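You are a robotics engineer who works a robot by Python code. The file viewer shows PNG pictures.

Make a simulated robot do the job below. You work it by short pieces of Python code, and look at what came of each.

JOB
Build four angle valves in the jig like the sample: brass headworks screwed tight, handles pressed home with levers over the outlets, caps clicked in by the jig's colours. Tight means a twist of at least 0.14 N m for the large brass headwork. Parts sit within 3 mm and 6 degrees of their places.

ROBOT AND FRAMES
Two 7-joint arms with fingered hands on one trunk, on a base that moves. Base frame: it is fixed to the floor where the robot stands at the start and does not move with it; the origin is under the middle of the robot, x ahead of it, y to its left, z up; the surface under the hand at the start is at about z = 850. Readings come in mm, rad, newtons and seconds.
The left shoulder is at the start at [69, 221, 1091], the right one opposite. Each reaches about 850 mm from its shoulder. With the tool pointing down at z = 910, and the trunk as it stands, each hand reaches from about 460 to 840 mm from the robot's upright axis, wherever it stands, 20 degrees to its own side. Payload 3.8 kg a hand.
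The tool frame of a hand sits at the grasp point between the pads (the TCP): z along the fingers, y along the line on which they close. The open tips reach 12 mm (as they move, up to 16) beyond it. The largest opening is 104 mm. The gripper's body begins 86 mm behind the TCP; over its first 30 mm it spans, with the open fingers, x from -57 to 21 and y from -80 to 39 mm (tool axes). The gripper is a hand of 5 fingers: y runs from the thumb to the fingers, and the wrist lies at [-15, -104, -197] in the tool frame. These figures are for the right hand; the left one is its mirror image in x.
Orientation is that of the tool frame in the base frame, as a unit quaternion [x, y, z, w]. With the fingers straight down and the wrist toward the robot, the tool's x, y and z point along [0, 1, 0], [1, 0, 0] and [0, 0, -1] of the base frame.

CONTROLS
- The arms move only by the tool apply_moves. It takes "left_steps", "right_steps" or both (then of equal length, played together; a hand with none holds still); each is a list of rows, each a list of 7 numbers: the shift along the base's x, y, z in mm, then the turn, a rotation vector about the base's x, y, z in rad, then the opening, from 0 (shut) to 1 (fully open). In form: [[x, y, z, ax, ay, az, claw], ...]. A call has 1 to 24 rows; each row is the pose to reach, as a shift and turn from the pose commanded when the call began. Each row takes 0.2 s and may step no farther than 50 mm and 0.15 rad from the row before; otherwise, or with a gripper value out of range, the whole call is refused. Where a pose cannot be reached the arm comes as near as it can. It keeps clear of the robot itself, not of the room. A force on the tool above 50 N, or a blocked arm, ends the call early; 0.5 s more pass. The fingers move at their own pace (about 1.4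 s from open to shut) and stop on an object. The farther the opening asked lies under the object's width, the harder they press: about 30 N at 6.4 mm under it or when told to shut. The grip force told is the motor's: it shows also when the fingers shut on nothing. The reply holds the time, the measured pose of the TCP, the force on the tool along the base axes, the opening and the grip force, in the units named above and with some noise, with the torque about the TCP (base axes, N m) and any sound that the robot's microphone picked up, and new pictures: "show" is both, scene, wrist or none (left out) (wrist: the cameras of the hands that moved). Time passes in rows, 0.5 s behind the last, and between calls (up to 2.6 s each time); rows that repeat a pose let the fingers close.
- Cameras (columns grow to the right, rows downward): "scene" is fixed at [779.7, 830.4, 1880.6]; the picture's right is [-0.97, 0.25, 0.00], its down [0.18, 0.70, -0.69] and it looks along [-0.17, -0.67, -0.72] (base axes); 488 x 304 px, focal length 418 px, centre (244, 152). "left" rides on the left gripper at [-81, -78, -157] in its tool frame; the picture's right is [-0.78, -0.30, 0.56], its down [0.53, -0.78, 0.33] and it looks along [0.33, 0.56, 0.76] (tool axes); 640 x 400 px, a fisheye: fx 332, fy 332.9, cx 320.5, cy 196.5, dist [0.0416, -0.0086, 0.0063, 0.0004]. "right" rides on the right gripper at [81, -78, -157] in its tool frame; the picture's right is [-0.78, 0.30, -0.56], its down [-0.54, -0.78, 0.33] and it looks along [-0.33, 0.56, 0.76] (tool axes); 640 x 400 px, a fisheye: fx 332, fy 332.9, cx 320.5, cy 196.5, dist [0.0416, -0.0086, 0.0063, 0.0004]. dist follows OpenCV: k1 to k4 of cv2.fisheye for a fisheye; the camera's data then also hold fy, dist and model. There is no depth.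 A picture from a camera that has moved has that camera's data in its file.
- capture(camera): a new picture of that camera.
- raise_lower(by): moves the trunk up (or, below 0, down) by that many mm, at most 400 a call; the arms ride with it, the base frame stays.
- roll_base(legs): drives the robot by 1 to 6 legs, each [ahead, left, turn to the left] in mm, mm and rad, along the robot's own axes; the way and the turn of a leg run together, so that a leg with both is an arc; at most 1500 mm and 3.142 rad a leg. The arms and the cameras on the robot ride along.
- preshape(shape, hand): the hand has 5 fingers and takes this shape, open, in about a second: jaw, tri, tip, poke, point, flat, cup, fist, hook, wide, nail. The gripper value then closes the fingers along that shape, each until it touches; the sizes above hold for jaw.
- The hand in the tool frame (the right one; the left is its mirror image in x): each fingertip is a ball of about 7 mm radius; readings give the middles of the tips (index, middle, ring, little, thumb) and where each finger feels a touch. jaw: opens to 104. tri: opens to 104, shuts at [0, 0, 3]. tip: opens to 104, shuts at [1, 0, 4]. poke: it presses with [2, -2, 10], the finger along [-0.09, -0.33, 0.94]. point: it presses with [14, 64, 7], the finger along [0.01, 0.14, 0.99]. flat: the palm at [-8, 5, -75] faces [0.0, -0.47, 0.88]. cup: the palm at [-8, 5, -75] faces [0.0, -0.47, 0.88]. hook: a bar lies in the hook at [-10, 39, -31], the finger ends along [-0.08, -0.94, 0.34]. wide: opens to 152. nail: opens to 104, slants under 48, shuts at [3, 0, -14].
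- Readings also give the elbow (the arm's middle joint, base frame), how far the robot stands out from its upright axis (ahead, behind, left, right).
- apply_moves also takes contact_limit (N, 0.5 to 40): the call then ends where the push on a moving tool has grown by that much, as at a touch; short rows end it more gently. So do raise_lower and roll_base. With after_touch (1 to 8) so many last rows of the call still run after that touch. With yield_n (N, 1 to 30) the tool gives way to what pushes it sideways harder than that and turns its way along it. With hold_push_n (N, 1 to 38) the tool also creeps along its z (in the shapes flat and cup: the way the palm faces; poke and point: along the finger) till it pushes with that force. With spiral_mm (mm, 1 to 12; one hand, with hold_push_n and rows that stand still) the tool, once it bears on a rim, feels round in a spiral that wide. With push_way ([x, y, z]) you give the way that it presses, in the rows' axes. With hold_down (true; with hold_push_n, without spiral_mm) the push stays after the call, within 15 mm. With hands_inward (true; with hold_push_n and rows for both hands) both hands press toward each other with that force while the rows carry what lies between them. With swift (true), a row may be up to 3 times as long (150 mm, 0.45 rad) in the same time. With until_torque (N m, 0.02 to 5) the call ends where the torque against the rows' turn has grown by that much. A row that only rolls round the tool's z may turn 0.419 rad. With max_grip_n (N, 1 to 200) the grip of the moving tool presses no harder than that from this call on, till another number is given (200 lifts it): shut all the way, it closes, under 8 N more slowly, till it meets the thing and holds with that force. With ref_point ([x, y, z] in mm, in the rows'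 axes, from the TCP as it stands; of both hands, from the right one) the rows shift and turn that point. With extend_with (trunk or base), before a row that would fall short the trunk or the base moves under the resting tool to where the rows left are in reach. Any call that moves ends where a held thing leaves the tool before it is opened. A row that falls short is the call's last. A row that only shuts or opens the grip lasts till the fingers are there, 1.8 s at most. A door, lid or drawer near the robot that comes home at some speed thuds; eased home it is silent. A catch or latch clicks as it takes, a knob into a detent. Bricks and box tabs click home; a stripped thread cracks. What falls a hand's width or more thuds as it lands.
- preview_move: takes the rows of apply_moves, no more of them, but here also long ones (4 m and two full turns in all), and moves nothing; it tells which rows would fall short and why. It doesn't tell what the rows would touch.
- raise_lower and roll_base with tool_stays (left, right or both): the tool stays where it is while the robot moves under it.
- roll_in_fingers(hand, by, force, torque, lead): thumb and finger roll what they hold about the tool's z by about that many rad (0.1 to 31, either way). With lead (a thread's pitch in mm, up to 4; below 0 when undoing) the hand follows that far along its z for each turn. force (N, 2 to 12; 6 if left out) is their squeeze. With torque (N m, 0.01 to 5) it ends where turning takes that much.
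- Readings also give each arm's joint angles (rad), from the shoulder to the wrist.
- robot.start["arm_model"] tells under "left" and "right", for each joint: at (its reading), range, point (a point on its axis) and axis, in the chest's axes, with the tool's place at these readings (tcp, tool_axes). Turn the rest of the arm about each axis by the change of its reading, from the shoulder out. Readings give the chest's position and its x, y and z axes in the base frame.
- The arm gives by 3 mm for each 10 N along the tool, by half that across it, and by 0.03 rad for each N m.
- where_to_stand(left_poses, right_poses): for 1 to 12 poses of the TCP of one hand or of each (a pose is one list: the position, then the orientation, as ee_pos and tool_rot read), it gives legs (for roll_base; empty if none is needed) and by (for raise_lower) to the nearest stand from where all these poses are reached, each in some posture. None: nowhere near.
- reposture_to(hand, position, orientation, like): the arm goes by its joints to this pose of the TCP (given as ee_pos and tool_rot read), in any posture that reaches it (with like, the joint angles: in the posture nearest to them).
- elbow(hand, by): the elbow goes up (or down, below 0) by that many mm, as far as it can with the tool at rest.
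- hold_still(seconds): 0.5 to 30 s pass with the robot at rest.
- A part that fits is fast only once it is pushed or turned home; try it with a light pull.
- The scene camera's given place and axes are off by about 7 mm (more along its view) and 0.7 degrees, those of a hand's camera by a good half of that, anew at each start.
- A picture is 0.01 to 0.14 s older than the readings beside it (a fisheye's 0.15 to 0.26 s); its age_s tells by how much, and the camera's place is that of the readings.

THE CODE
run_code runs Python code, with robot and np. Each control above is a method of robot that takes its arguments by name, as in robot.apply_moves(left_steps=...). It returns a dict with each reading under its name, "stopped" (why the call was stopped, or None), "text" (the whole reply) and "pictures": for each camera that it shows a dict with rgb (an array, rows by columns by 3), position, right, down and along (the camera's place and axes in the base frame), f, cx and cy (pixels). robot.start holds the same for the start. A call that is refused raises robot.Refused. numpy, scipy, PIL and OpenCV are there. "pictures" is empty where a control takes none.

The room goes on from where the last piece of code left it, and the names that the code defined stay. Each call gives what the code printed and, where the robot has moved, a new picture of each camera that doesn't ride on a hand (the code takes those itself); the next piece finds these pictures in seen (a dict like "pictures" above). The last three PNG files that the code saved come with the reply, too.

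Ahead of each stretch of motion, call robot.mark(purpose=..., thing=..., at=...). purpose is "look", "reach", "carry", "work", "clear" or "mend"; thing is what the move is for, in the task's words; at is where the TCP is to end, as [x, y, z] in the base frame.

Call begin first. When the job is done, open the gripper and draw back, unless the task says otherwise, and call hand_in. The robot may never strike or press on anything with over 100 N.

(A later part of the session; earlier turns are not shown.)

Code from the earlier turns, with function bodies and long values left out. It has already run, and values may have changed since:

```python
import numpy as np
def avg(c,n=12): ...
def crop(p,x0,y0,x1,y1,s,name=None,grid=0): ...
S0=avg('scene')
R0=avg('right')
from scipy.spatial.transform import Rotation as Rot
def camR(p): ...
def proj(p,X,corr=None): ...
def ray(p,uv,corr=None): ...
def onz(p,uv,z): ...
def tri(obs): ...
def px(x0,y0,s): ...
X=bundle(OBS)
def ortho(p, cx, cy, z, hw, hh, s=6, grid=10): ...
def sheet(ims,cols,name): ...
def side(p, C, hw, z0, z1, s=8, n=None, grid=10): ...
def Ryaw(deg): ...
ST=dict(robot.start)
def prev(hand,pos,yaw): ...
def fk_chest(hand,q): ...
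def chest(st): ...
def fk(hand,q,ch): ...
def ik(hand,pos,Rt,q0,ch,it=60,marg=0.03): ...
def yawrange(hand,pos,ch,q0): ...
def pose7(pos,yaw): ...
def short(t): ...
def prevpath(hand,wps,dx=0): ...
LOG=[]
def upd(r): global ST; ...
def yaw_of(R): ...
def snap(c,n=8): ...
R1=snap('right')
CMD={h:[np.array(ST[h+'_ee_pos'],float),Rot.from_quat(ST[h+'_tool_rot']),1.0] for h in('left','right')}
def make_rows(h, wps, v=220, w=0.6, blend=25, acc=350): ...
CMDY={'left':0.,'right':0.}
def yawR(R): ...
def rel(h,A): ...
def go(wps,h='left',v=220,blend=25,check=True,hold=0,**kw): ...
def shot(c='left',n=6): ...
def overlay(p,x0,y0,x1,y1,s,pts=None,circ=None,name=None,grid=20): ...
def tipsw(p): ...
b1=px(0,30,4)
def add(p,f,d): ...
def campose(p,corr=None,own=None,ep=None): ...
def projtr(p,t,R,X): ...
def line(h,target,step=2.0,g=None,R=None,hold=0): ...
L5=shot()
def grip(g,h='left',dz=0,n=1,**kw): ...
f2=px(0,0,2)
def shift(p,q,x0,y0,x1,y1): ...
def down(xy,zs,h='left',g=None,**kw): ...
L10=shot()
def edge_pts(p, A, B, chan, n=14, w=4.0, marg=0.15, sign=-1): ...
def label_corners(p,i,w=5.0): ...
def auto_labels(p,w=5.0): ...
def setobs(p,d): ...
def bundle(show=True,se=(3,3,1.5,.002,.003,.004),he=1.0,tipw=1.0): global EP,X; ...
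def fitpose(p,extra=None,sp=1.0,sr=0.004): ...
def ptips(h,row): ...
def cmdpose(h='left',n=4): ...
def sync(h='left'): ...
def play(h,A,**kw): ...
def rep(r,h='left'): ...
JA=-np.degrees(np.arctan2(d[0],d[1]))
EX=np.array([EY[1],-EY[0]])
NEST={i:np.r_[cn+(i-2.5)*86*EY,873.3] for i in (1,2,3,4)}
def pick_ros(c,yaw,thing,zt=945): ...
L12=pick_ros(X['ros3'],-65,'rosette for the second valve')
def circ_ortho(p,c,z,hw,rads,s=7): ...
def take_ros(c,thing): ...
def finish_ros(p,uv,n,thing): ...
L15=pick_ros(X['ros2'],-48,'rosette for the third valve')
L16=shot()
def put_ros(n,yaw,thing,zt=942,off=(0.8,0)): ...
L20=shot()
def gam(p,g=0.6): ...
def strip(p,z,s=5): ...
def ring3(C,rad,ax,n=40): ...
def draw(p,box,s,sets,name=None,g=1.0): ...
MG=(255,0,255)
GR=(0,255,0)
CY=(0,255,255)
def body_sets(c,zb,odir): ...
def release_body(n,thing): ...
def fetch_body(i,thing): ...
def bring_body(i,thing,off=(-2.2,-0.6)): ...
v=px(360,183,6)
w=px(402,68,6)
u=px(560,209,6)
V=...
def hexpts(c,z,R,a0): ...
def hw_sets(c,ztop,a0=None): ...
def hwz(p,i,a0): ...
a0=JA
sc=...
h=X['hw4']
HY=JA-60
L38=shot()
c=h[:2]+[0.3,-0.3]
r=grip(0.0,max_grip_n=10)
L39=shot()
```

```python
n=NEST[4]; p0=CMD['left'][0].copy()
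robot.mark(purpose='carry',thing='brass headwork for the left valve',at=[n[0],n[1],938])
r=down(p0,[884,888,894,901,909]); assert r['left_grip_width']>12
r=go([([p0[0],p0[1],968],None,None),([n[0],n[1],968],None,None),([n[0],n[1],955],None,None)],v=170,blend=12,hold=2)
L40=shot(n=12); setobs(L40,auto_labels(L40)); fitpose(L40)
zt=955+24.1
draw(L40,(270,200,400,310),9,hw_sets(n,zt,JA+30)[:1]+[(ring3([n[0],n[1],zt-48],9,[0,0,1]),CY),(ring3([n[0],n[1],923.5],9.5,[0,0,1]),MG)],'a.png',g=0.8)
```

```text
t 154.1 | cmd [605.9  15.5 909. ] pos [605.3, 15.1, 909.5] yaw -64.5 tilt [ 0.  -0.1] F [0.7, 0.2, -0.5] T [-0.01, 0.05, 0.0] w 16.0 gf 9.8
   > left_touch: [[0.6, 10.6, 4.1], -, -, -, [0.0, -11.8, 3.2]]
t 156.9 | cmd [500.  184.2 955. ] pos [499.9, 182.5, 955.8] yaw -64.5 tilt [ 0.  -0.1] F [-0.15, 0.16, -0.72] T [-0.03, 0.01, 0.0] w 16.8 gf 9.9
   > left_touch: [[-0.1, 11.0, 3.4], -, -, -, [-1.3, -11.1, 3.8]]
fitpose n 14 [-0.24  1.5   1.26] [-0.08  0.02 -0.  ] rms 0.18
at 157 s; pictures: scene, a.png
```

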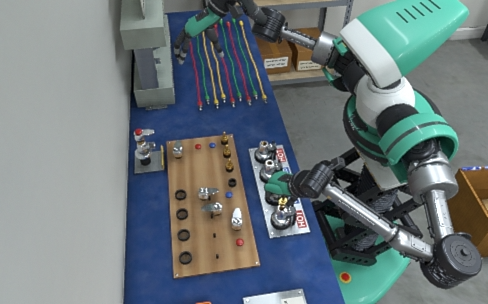

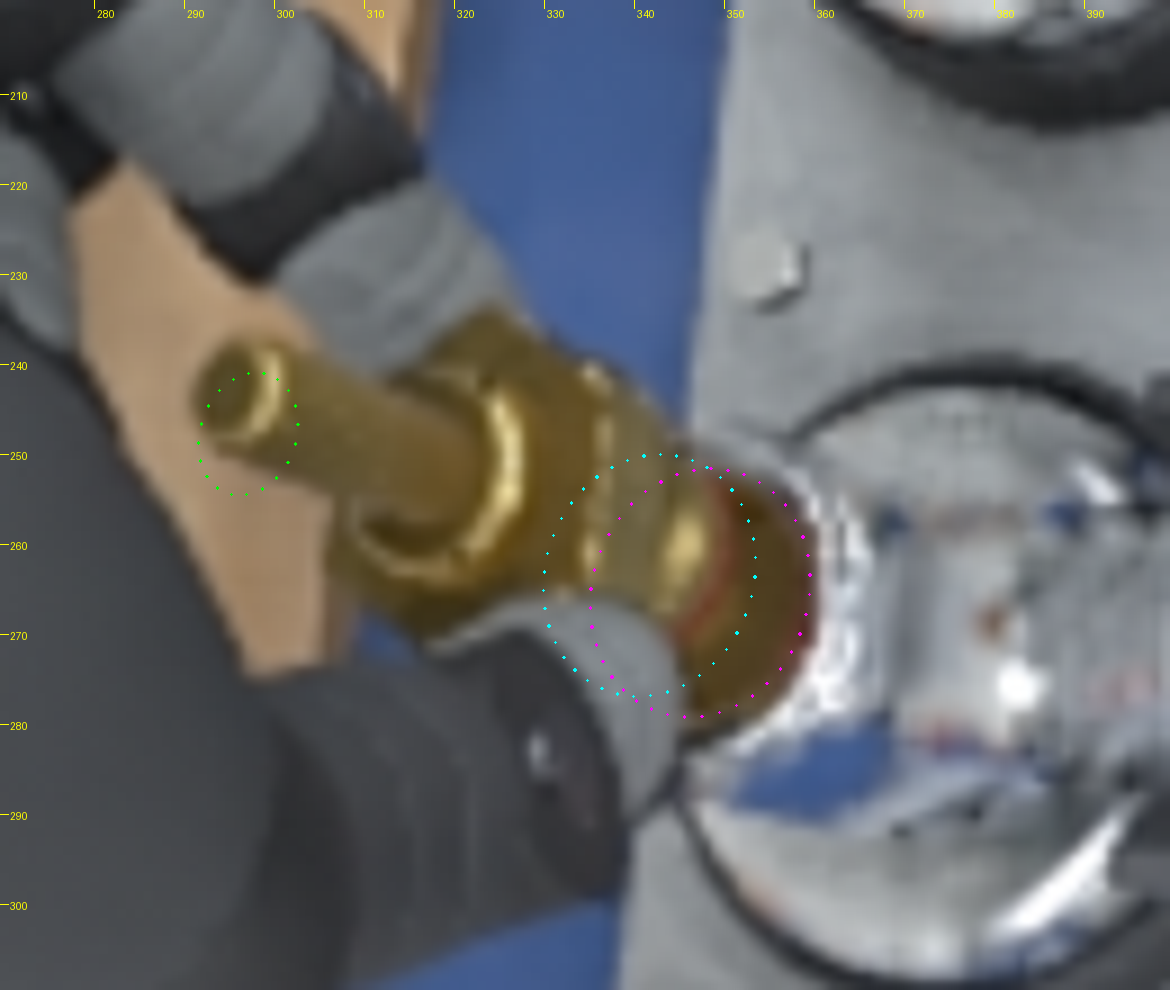

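```python
c=n[:2]+[0.1,1.0]
r=down(c,[953,951,949,947,945,943,941,939,937,935,933],contact_limit=2.5)
L41=shot(n=12); setobs(L41,auto_labels(L41)); fitpose(L41)
zt=CMD['left'][0][2]+24.1
draw(L41,(270,200,400,310),9,hw_sets(n,zt,JA+30)[:1]+[(ring3([n[0],n[1],zt-25],12.6,[0,0,1]),CY),(ring3([n[0],n[1],923.5],12.5,[0,0,1]),MG)],'a.png',g=0.8)
```

```text
t 159.6 | cmd [500.1 184.7 937.6] pos [501.2, 185.5, 939.7] yaw -64.5 tilt [ 0.  -0.1] F [-0.2, 0.5, -0.7] T [-0.01, 0.03, 0.0] w 17.0 gf 10.1
   STOP stopped in row 11 (left hand): the force on the tool changed by as much as was asked; the commanded pose now lies on the row's line, as far along as the tool got
   > left_touch: [[-0.1, 10.8, 4.2], -, -, -, [-1.1, -11.4, 3.1]]
fitpose n 14 [ 0.53 -0.27  1.08] [-0.08 -0.1  -0.  ] rms 0.26
at 160 s; pictures: scene, a.png
```

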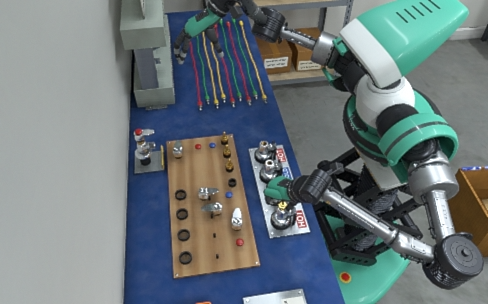

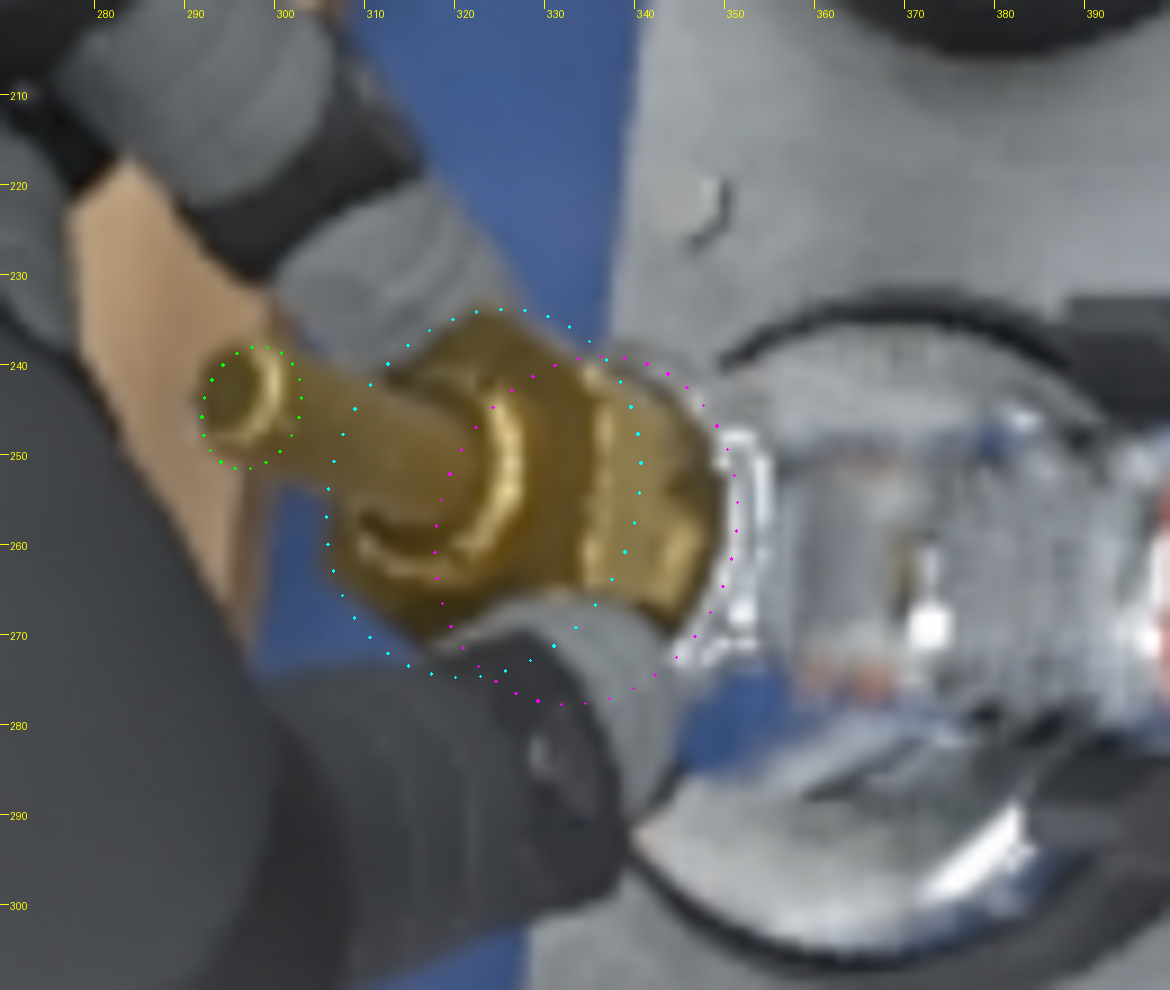

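```python
robot.mark(purpose='work',thing='brass headwork for the left valve',at=[n[0],n[1],933])
def roll(**kw):
    r=upd(robot.roll_in_fingers(hand='left',**kw)); LOG.append(r['text']); CMD['left'][2]=float(np.clip(r['left_grip_width']/97,0,1)); sync(); rep(r); return r
r=roll(by=6.28,force=6,torque=0.12,lead=1.5)
print(r['left_fingertips'])
L42=shot(n=12); setobs(L42,auto_labels(L42)); fitpose(L42)
def ztop(p,uv,n):
    t,d=ray(p,uv); s=np.dot(n[:2]-t[:2],d[:2])/np.dot(d[:2],d[:2]); q=t+s*d; return q[2],q[:2]-n[:2]
zt=960
draw(L42,(270,200,400,310),9,hw_sets(n,zt,JA+30)[:1]+[(ring3([n[0],n[1],zt-25],12.6,[0,0,1]),CY),(ring3([n[0],n[1],923.5],12.5,[0,0,1]),MG)],'a.png',g=0.8)
print(ztop(L41,px(270,200,9)(238,393),n))
```

```text
t 182.1 | cmd [500.3 184.8 936.2] pos [502.2, 184.8, 937.9] yaw -64.5 tilt [ 0.  -0.1] F [0.6, 0.1, 0.6] T [0.0, 0.01, -0.02] w 25.1 gf 0.0
   > fingers rolled: 6.231
   > strokes: 11
[[-0.7, 21.2, 4.5], [7.2, -3.6, -51.0], [24.3, -6.1, -58.9], [35.6, -6.3, -65.7], [-0.1, -21.4, 2.7]]
fitpose n 14 [ 0.16 -0.66  0.64] [-0.16 -0.07 -0.07] rms 0.17
(np.float64(963.3554327661473), array([-0.19, -0.51]))
at 182 s; pictures: scene, a.png
```

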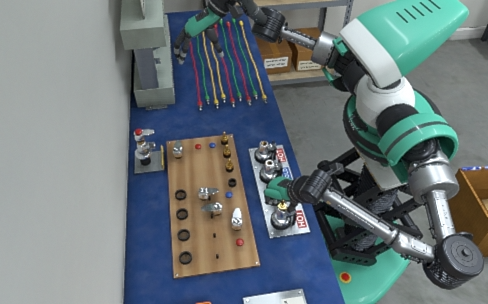

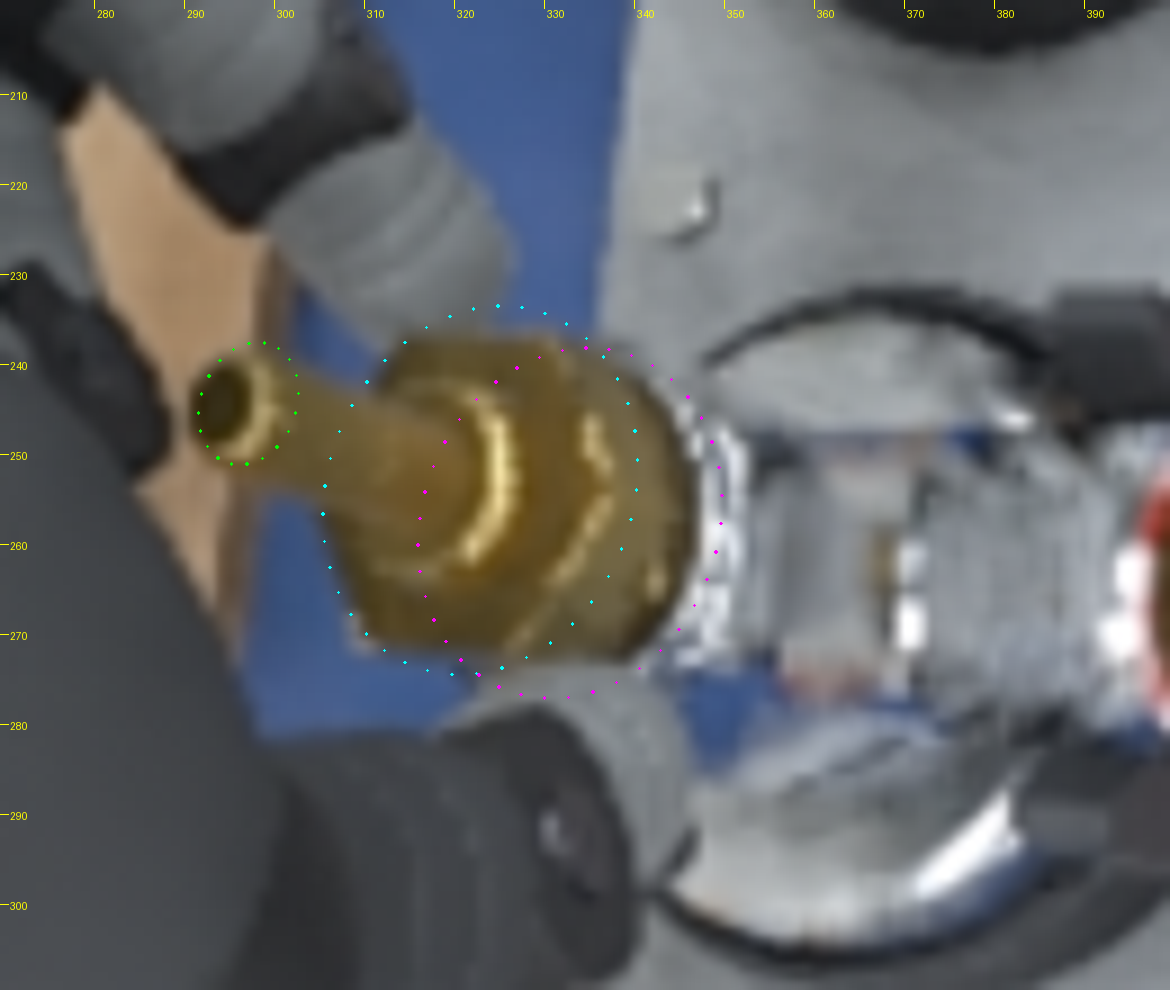

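```python
print(ztop(L42,px(270,200,9)(234,408),n))
r=roll(by=22,force=7,torque=0.2,lead=1.5)
L43=shot(n=12); setobs(L43,auto_labels(L43)); fitpose(L43)
zt=957.3
draw(L43,(270,200,400,310),9,hw_sets(n,zt,JA+30)[:1]+[(ring3([n[0],n[1],zt-25],12.6,[0,0,1]),CY),(ring3([n[0],n[1],923.5],12.5,[0,0,1]),MG)],'a.png',g=0.8)
```

```text
(np.float64(961.0678253805571), array([0.19, 0.53]))
t 243.8 | cmd [497.9 166.4 934.5] pos [499.1, 182.7, 934.3] yaw -141.3 tilt [-0.2 -0.7] F [0.01, -0.46, 0.47] T [-0.02, 0.0, 0.0] w 24.7 gf 0.0
   STOP the twist at the wrist rose to the torque asked for
   > fingers rolled: 16.406
   > strokes: 23
fitpose n 6 [-0.2   0.2   0.11] [0.09 0.1  0.11] rms 0.41
at 244 s; pictures: scene, a.png
```

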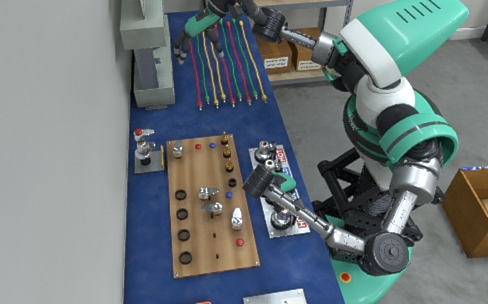

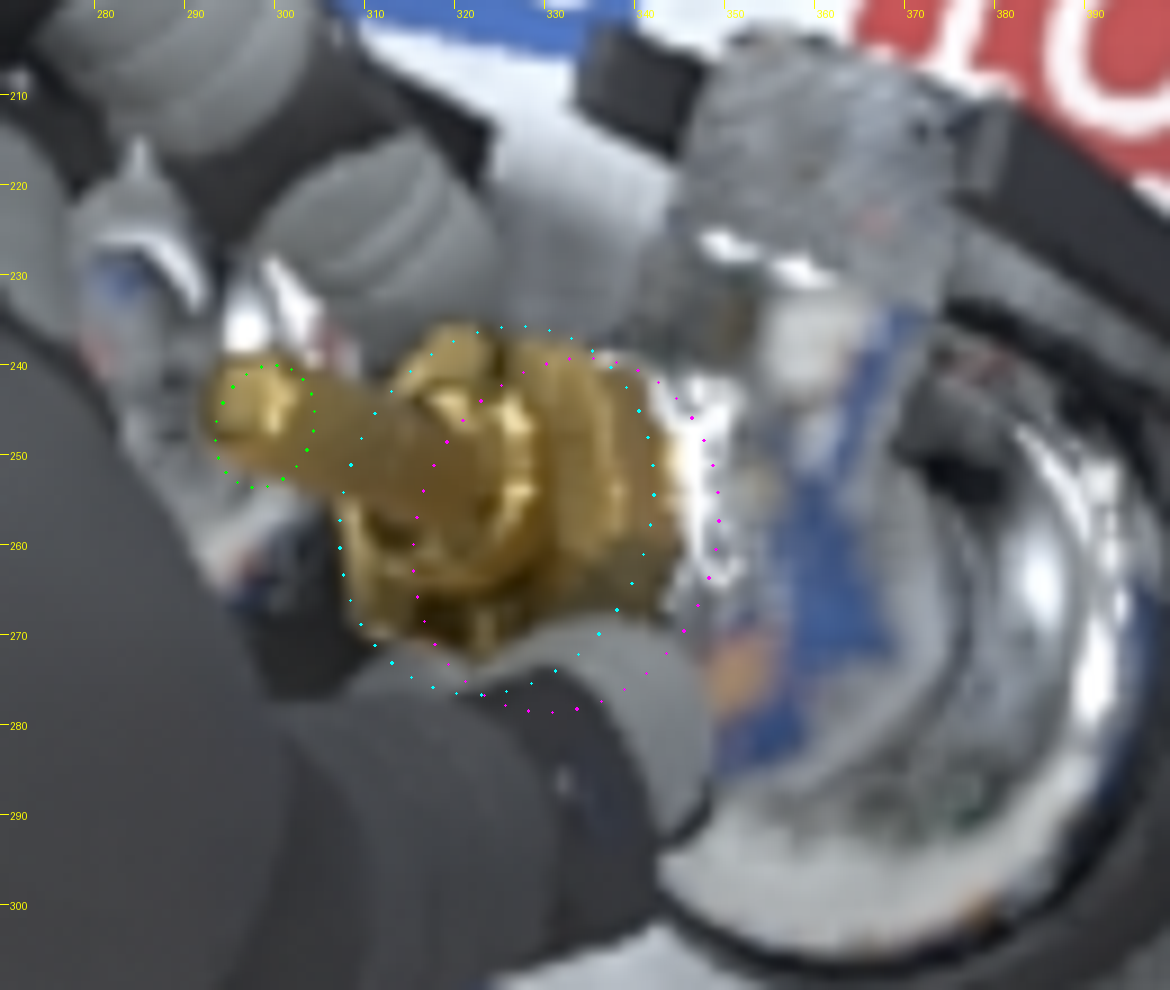

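```python
def fullsync(h='left',n=6):
    g=float(CMD[h][2]); T=np.array(ST[h+'_fingertips']); rng=np.random.default_rng(1); Ps=[]
    for k in range(n):
        d=(np.array([k,2.4*k,3.7*k])/n)%1; Ps.append(ptips(h,[float(x) for x in d]+[0,0,0,g])-d)
    P=np.mean(Ps,0); R,_=Rot.align_vectors(P-P.mean(0),T-T.mean(0))
    Rm=Rot.from_quat(ST[h+'_tool_rot']); print('yaw cmd %.1f meas %.1f'%(yawR(R),yawR(Rm)),'tilt',np.degrees(R.as_matrix()[:2,2]))
    CMD[h][1]=Rm if np.linalg.norm((R*Rm.inv()).as_rotvec())<0.015 else R; CMDY[h]=yawR(CMD[h][1]); sync(h); print(CMD[h][0])
fullsync()
print(LOG[-1])
print(ztop(L43,px(270,200,9)(254,402),n), onz(L43,px(270,200,9)(254,402),957.3)-n)
sheet([side(L43,n,40,890,975,10)],1,'a.png'); crop(L43,0,0,640,400,2,'b.png')
```

```text
yaw cmd -140.9 meas -141.3 tilt [-0.02 -0.24]
[499.27 183.6  934.45]
time: 243.8
left_ee_pos: [499.1, 182.7, 934.3]
left_tool_rot: [0.901, -0.433, 0.001, 0.006]
left_ft_force: [-0.6, -0.3, -0.3]
left_mean force: [0.01, -0.46, 0.47]
left_wrist_torque: [-0.02, 0.0, 0.0]
left_grip_width: 24.7
left_grasp_force: 0.0
left_shape: tip
left_fingertips: [[0.5, 19.6, 3.9], [8.5, -2.0, -59.2], [25.3, -4.3, -65.2], [37.4, -4.3, -71.6], [-1.3, -18.8, 3.1]]
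left_joint angles: [1.319, 0.853, -0.874, 1.749, 2.028, -1.951, -1.454]
left_elbow: [345.6, 426.7, 1018.9]
right_ee_pos: [643.8, -190.7, 1196.9]
right_tool_rot: [0.706, 0.708, -0.001, -0.001]
right_ft_force: [0.1, 0.4, 0.7]
right_mean force: [-0.21, -0.02, -0.13]
right_wrist_torque: [-0.02, 0.0, 0.0]
right_grip_width: 103.5
right_grasp_force: 0.0
right_shape: jaw
right_fingertips: [[6.2, 57.4, 3.3], [-11.4, 59.7, 3.8], [-28.1, 58.8, 0.5], [-43.4, 57.0, -18.5], [-0.1, -60.0, 1.9]]
right_joint angles: [1.976, 0.646, -0.906, 1.497, -1.97, 1.904, -2.477]
right_elbow: [388.6, -376.8, 1160.7]
trunk travel left (down, up): [-177.0, 280.0]
robot x, y, heading: [81.5, 0.7, 0.002]
stands out: [640.0, 361.0, 505.0, 458.0]
chest position: [108.6, -0.1, 1101.3]
chest axes: [[0.979, 0.0, -0.2037], [0.0, 1.0, 0.0], [0.2037, 0.0, 0.979]]
fingers rolled: 16.406
strokes: 23
stopped: the twist at the wrist rose to the torque asked for
(np.float64(958.9941203413315), array([-1.14,  0.13])) [-1.31 -1.31 84.  ]
at 244 s; pictures: scene, a.png, b.png
```

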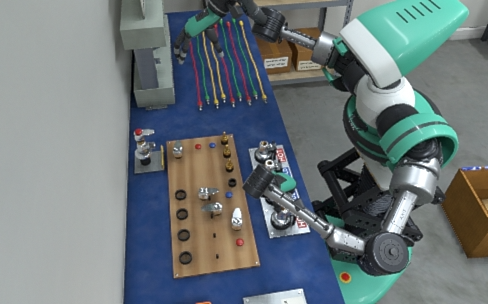

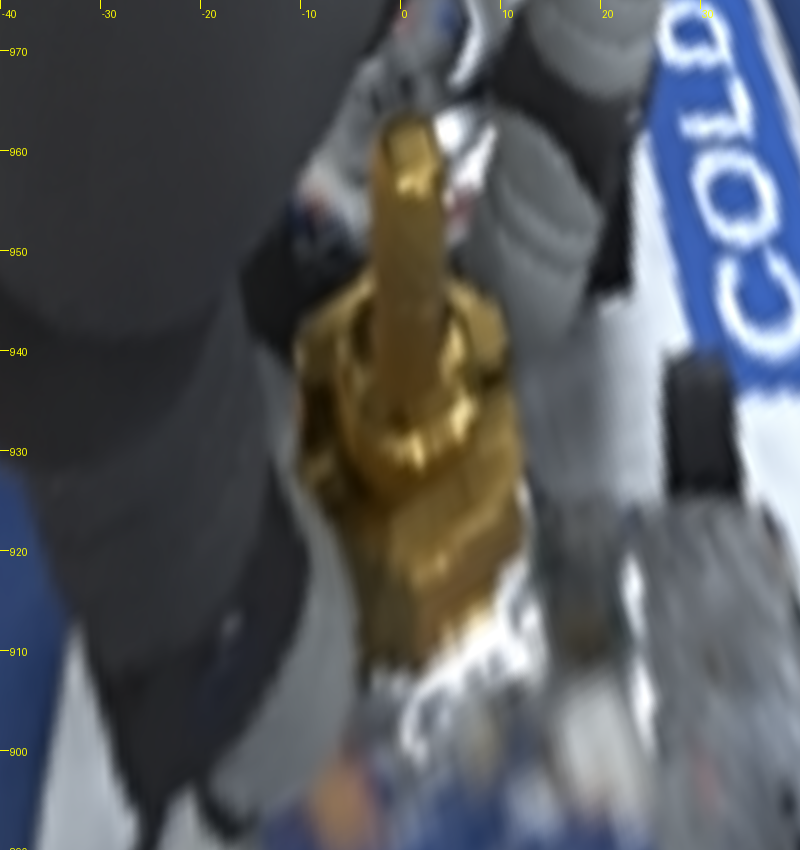

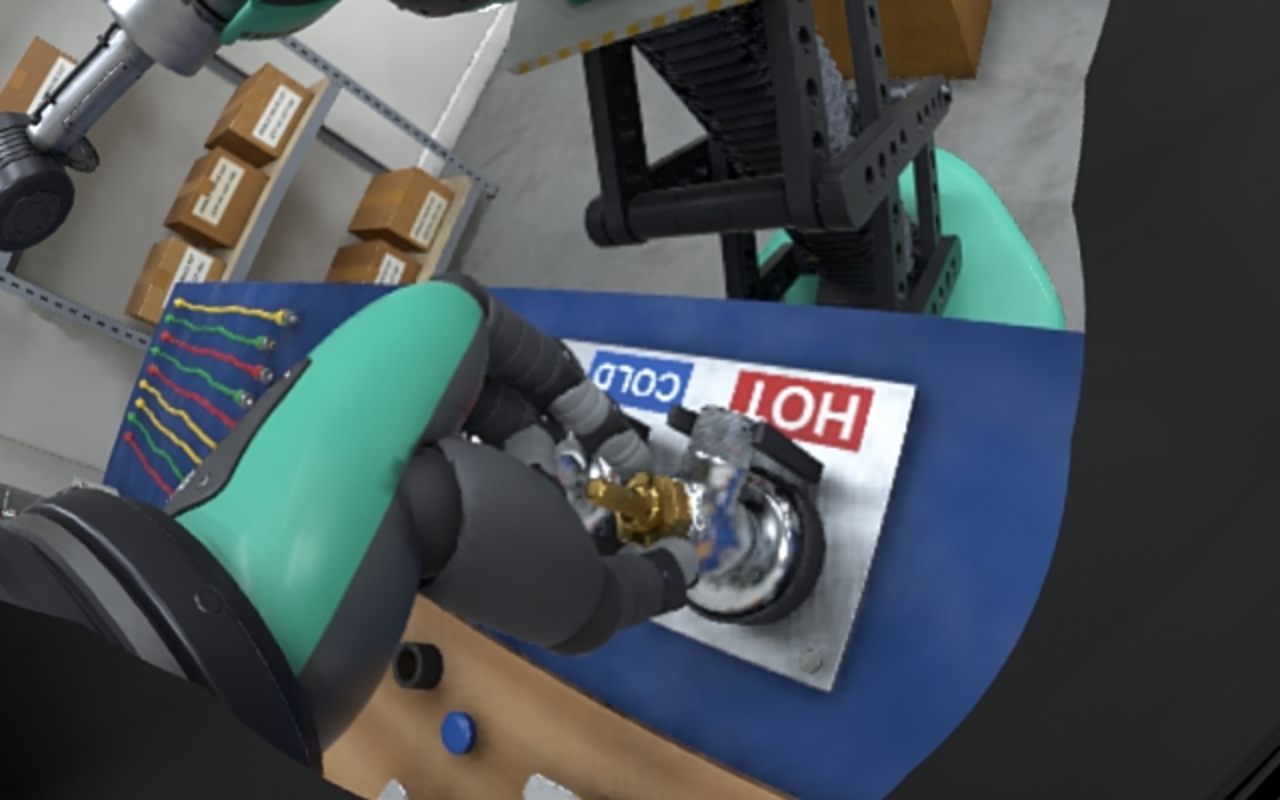

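```python
def roll(**kw):
    r=upd(robot.roll_in_fingers(hand='left',**kw)); LOG.append(r['text']); CMD['left'][2]=float(np.clip(r['left_grip_width']/97,0,1)); fullsync(); rep(r); return r
def leave_hw(i,thing):
    p0=CMD['left'][0].copy(); n=NEST[i]
    robot.mark(purpose='clear',thing=thing,at=[n[0],n[1],978])
    go([(p0+[0,0,6],None,0.32),([n[0],n[1],978],Ryaw(CMDY['left']),0.34)],v=120,blend=0)
    q=shot(n=12); setobs(q,auto_labels(q)); fitpose(q)
    draw(q,(290,200,420,310),9,hw_sets(n,957.3,JA+30)[:1]+[(ring3([n[0],n[1],932.5],12.6,[0,0,1]),CY),(ring3([n[0],n[1],923.5],12.5,[0,0,1]),MG)],'a.png',g=0.8)
    return q
def fetch_hw(i,thing):
    h=X['hw%d'%i]; c=h[:2]+[0.3,-0.3]; p0=CMD['left'][0].copy()
    robot.mark(purpose='reach',thing=thing,at=[c[0],c[1],882.2])
    go([([p0[0]+25,p0[1],978],None,0.34),([c[0],c[1],975],HY,0.34),([c[0],c[1],922],HY,0.34)],v=180,blend=16)
    r=down(c,[917,912,907,902,897,892,887,884,882.2],contact_limit=2); assert not r['stopped']
    r=grip(0.0,max_grip_n=10); assert 12<r['left_grip_width']<20
    p=shot(); return draw(p,(270,200,400,310),6,hw_sets(h,906.3,JA+30)[:1])
def bring_hw(i,thing):
    n=NEST[i]; p0=CMD['left'][0].copy(); c=n[:2]+[0.1,0.7]
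    robot.mark(purpose='carry',thing=thing,at=[n[0],n[1],938])
    r=down(p0,[884,888,894,902,912]); assert r['left_grip_width']>12
    go([([p0[0],p0[1],968],None,None),([c[0],c[1],968],None,None),([c[0],c[1],955],None,None)],v=170,blend=12)
    r=down(c,[953,951,949,947,945,943,941,939,937,935,933],contact_limit=2.5)
    q=shot(n=12); setobs(q,auto_labels(q)); fitpose(q); zt=CMD['left'][0][2]+24.1
    return q,draw(q,(270,200,400,310),8,hw_sets(n,zt,JA+30)[:1]+[(ring3([n[0],n[1],zt-25],12.6,[0,0,1]),CY),(ring3([n[0],n[1],923.5],12.5,[0,0,1]),MG)],g=0.8)
L44=leave_hw(4,'brass headwork for the left valve')
a=fetch_hw(3,'brass headwork for the second valve'); L45,b=bring_hw(3,'brass headwork for the second valve'); a.save('c.png'); b.save('b.png')
```

```text
t 245.0 | cmd [500.  184.2 978. ] pos [500.6, 184.8, 977.8] yaw -141.3 tilt [ 0.1 -0. ] F [0.3, 0.6, 0.4] T [-0.03, 0.01, 0.0] w 35.8 gf 0.1
fitpose n 8 [ 0.46  0.28 -0.35] [-0.05 -0.13 -0.38] rms 1.36
t 248.6 | cmd [600.1 -46.8 922. ] pos [601.2, -47.5, 921.9] yaw -64.5 tilt [0.1 0.2] F [0.2, -0.5, -0.1] T [-0.03, 0.0, 0.02] w 35.8 gf 0.0
t 250.8 | cmd [600.1 -46.8 882.2] pos [601.3, -46.3, 881.8] yaw -64.5 tilt [0.1 0.2] F [-0.4, 0.2, -0.3] T [-0.02, -0.01, 0.02] w 35.8 gf 0.1
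t 252.2 | cmd [600.1 -46.8 882.2] pos [601.3, -46.5, 881.7] yaw -64.5 tilt [0.1 0.2] F [-0.03, 0.11, -0.01] T [-0.03, 0.01, 0.02] w 18.5 gf 10.1
   > left_touch: [[-0.2, 9.5, 4.4], -, -, -, [0.1, -13.5, 3.6]]
t 253.6 | cmd [600.1 -46.8 912. ] pos [599.8, -47.1, 912.5] yaw -64.5 tilt [0.2 0.3] F [-0.6, -0.6, -0.5] T [0.0, -0.02, 0.0] w 17.3 gf 10.0
   > left_touch: [[0.1, 10.3, 3.6], -, -, -, [0.6, -12.2, 3.7]]
t 256.0 | cmd [493.4  99.1 955. ] pos [494.7, 100.5, 955.2] yaw -64.5 tilt [-0.1  0.2] F [-0.3, -0.1, 0.1] T [0.0, -0.01, -0.02] w 17.3 gf 10.4
   > left_touch: [[-0.5, 10.2, 4.2], -, -, -, [-0.1, -11.6, 3.1]]
t 258.7 | cmd [493.6  98.5 937.9] pos [494.0, 97.1, 939.2] yaw -64.5 tilt [-0.1  0.2] F [-0.2, -0.9, 0.2] T [0.0, -0.04, -0.02] w 17.4 gf 10.2
   STOP stopped in row 11 (left hand): the force on the tool changed by as much as was asked; the commanded pose now lies on the row's line, as far along as the tool got
   > left_touch: [[0.0, 10.2, 4.3], -, -, -, [0.1, -12.4, 3.2]]
fitpose n 14 [0.4  0.12 1.45] [-0.13 -0.1  -0.07] rms 0.33
at 259 s; pictures: scene, a.png, c.png, b.png
```

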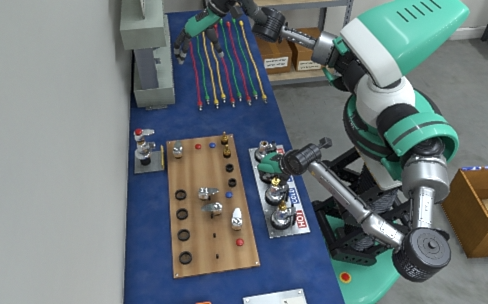

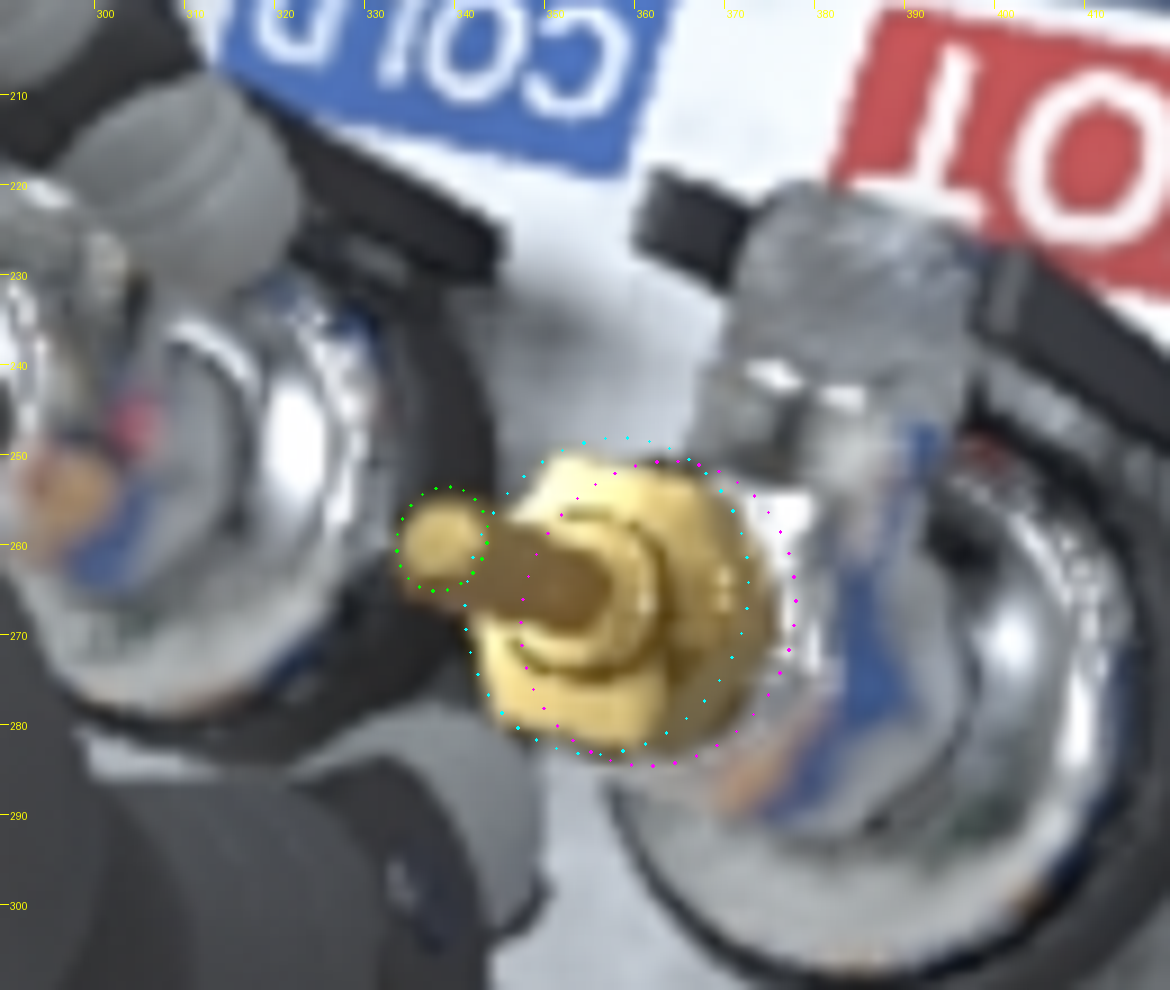

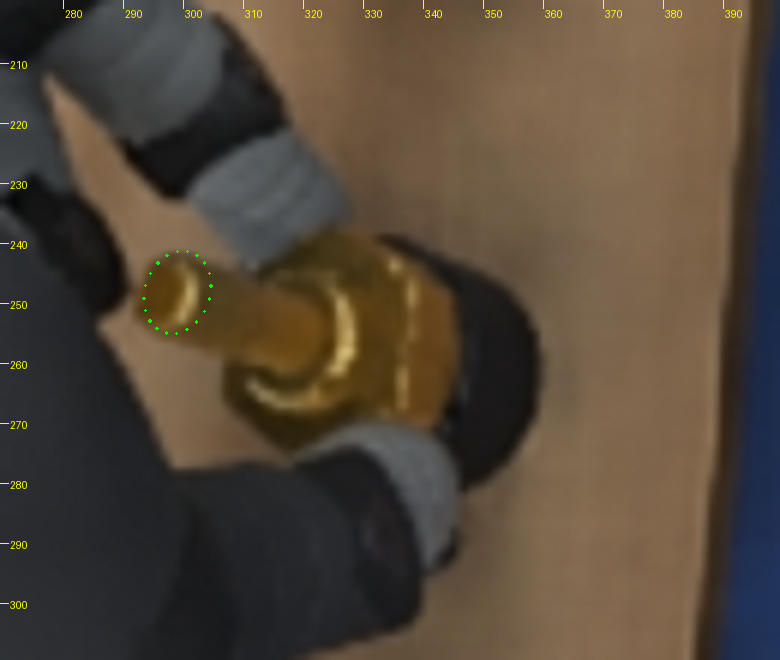

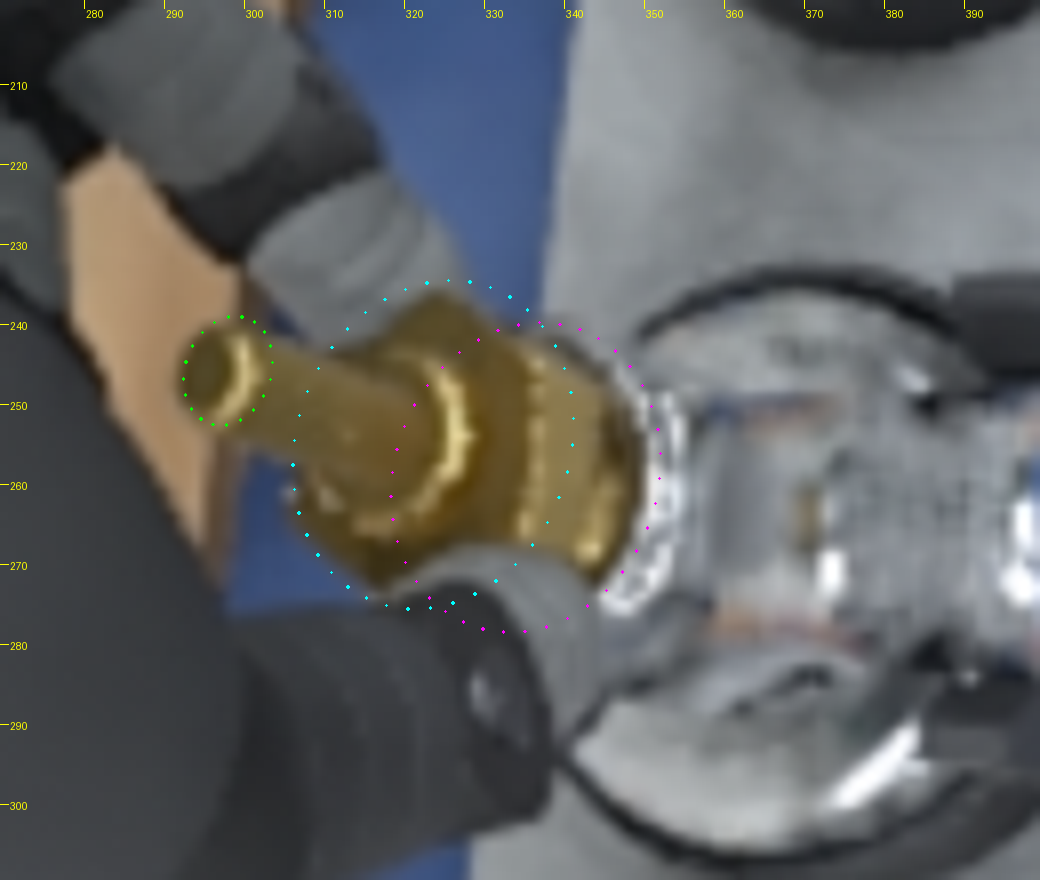

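```python
def screw(i,thing):
    n=NEST[i]
    robot.mark(purpose='work',thing=thing,at=[n[0],n[1],933.5])
    r=roll(by=28,force=7,torque=0.2,lead=1.5)
    q=shot(n=12); setobs(q,auto_labels(q)); fitpose(q); zt=957.3
    draw(q,(270,200,400,310),9,hw_sets(n,zt,JA+30)[:1]+[(ring3([n[0],n[1],zt-25],12.6,[0,0,1]),CY),(ring3([n[0],n[1],923.5],12.5,[0,0,1]),MG)],'a.png',g=0.8)
    return q
L46=screw(3,'brass headwork for the second valve')
```

```text
yaw cmd -86.7 meas -88.4 tilt [0.61 0.79]
[489.01  91.   944.52]
t 341.1 | cmd [489.   91.  944.5] pos [489.0, 91.1, 945.2] yaw -88.4 tilt [-0.   0.5] F [0.27, 0.85, 2.39] T [0.05, 0.0, 0.02] w 5.1 gf 4.4
   STOP the grip shut on nothing
   > left_touch: [[-2.8, -0.7, 7.1], -, -, -, [-0.9, -12.8, 7.5]]
   > fingers rolled: 20.752
   > strokes: 32
fitpose n 12 [-0.7  -0.34 -0.05] [-0.02  0.2  -0.06] rms 0.20
at 341 s; pictures: scene, a.png
```

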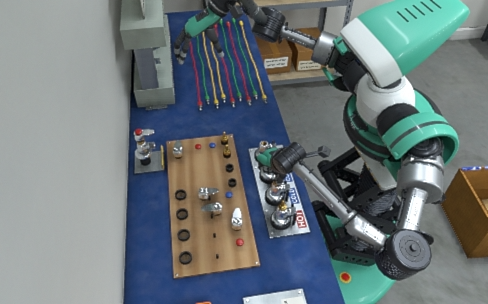

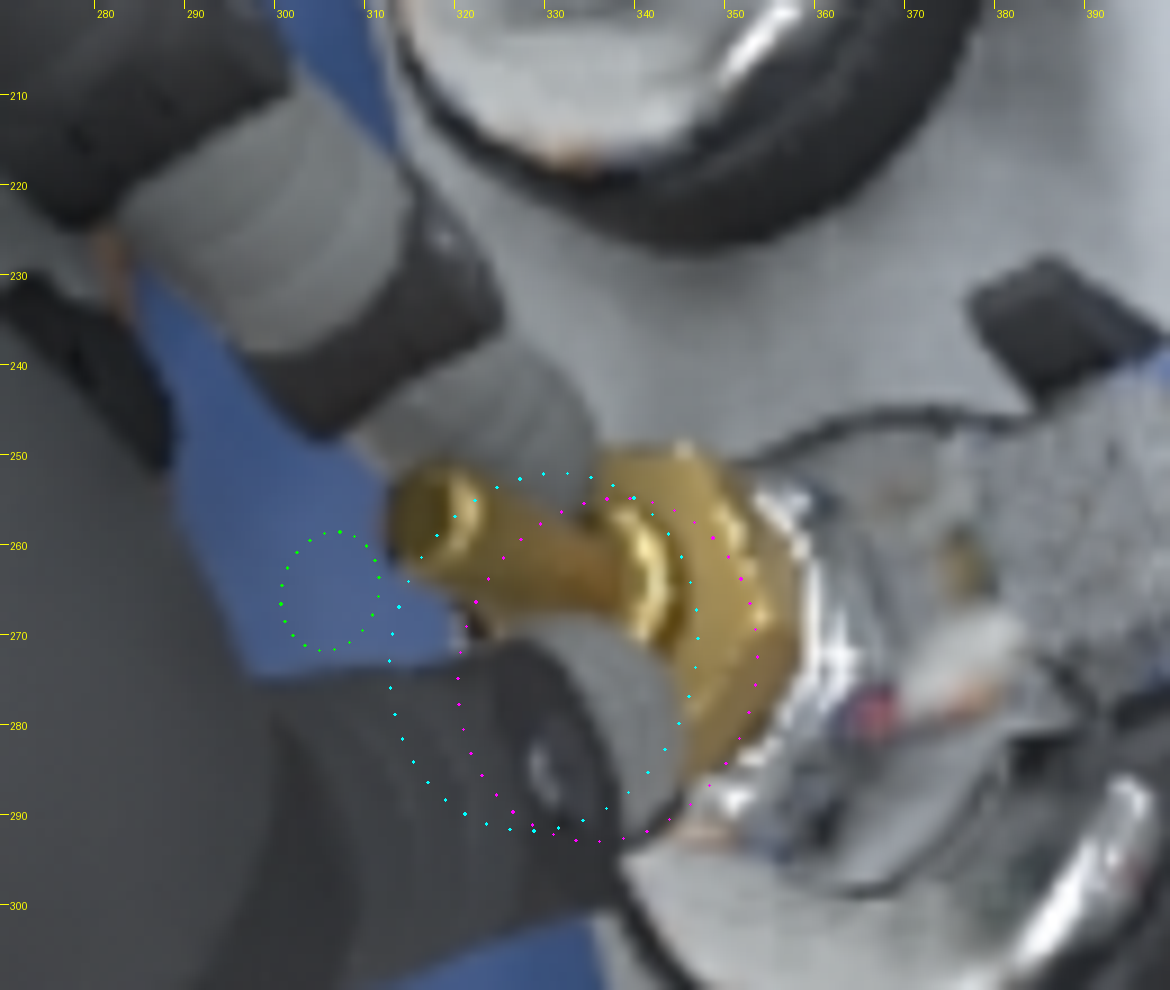

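```python
print(LOG[-1]); n=NEST[3]
draw(L46,(250,180,460,360),6,body_sets(n,858,-EX)[2:]+[(ring3(n+[0,0,10],13.5,[0,0,1]),GR),(ring3(n+[0,0,2],30,[0,0,1]),GR)],'a.png',g=0.8)
Sx=snap('scene',16); crop(Sx,240,135,330,245,10,'b.png',10)
print(onz(L46,px(270,200,9)(432,515),957)-n, tipsw(L46)-n)
```

```text
time: 341.1
left_ee_pos: [489.0, 91.1, 945.2]
left_tool_rot: [1.0, 0.014, 0.0, -0.004]
left_ft_force: [0.3, 0.6, 2.5]
left_mean force: [0.27, 0.85, 2.39]
left_wrist_torque: [0.05, 0.0, 0.02]
left_grip_width: 5.1
left_grasp_force: 4.4
left_shape: tip
left_fingertips: [[-3.1, 2.3, 3.1], [9.1, -3.1, -52.0], [25.0, -6.9, -58.8], [36.8, -6.3, -64.9], [-0.5, -16.9, 3.0]]
left_touch: [[-2.8, -0.7, 7.1], -, -, -, [-0.9, -12.8, 7.5]]
left_joint angles: [1.473, 1.016, -1.087, 2.115, 1.847, -1.274, -0.487]
left_elbow: [316.3, 457.6, 1057.1]
right_ee_pos: [643.6, -190.7, 1197.0]
right_tool_rot: [0.706, 0.708, -0.001, -0.001]
right_ft_force: [-0.1, 0.0, 0.3]
right_mean force: [0.03, -0.01, 0.38]
right_wrist_torque: [0.02, 0.01, 0.01]
right_grip_width: 103.5
right_grasp_force: 0.0
right_shape: jaw
right_fingertips: [[6.2, 57.4, 3.3], [-11.4, 59.7, 3.8], [-28.1, 58.8, 0.5], [-43.4, 57.0, -18.5], [-0.1, -60.0, 1.9]]
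right_joint angles: [1.97, 0.648, -0.908, 1.501, -1.97, 1.901, -2.477]
right_elbow: [385.5, -378.0, 1159.2]
trunk travel left (down, up): [-178.0, 278.0]
robot x, y, heading: [81.5, 0.7, 0.002]
stands out: [640.0, 361.0, 529.0, 459.0]
chest position: [108.9, -0.8, 1103.1]
chest axes: [[0.9795, 0.0, -0.2016], [0.0, 1.0, -0.0001], [0.2016, 0.0001, 0.9795]]
fingers rolled: 20.752
strokes: 32
stopped: the grip shut on nothing
[-8.45 -1.27 83.7 ] [[ -7.34  -9.68  68.78]
 [  4.71  -4.38 123.92]
 [ 20.5   -0.19 130.76]
 [ 32.31  -0.51 136.85]
 [ -5.28   9.58  69.04]]
at 341 s; pictures: a.png, b.png
```

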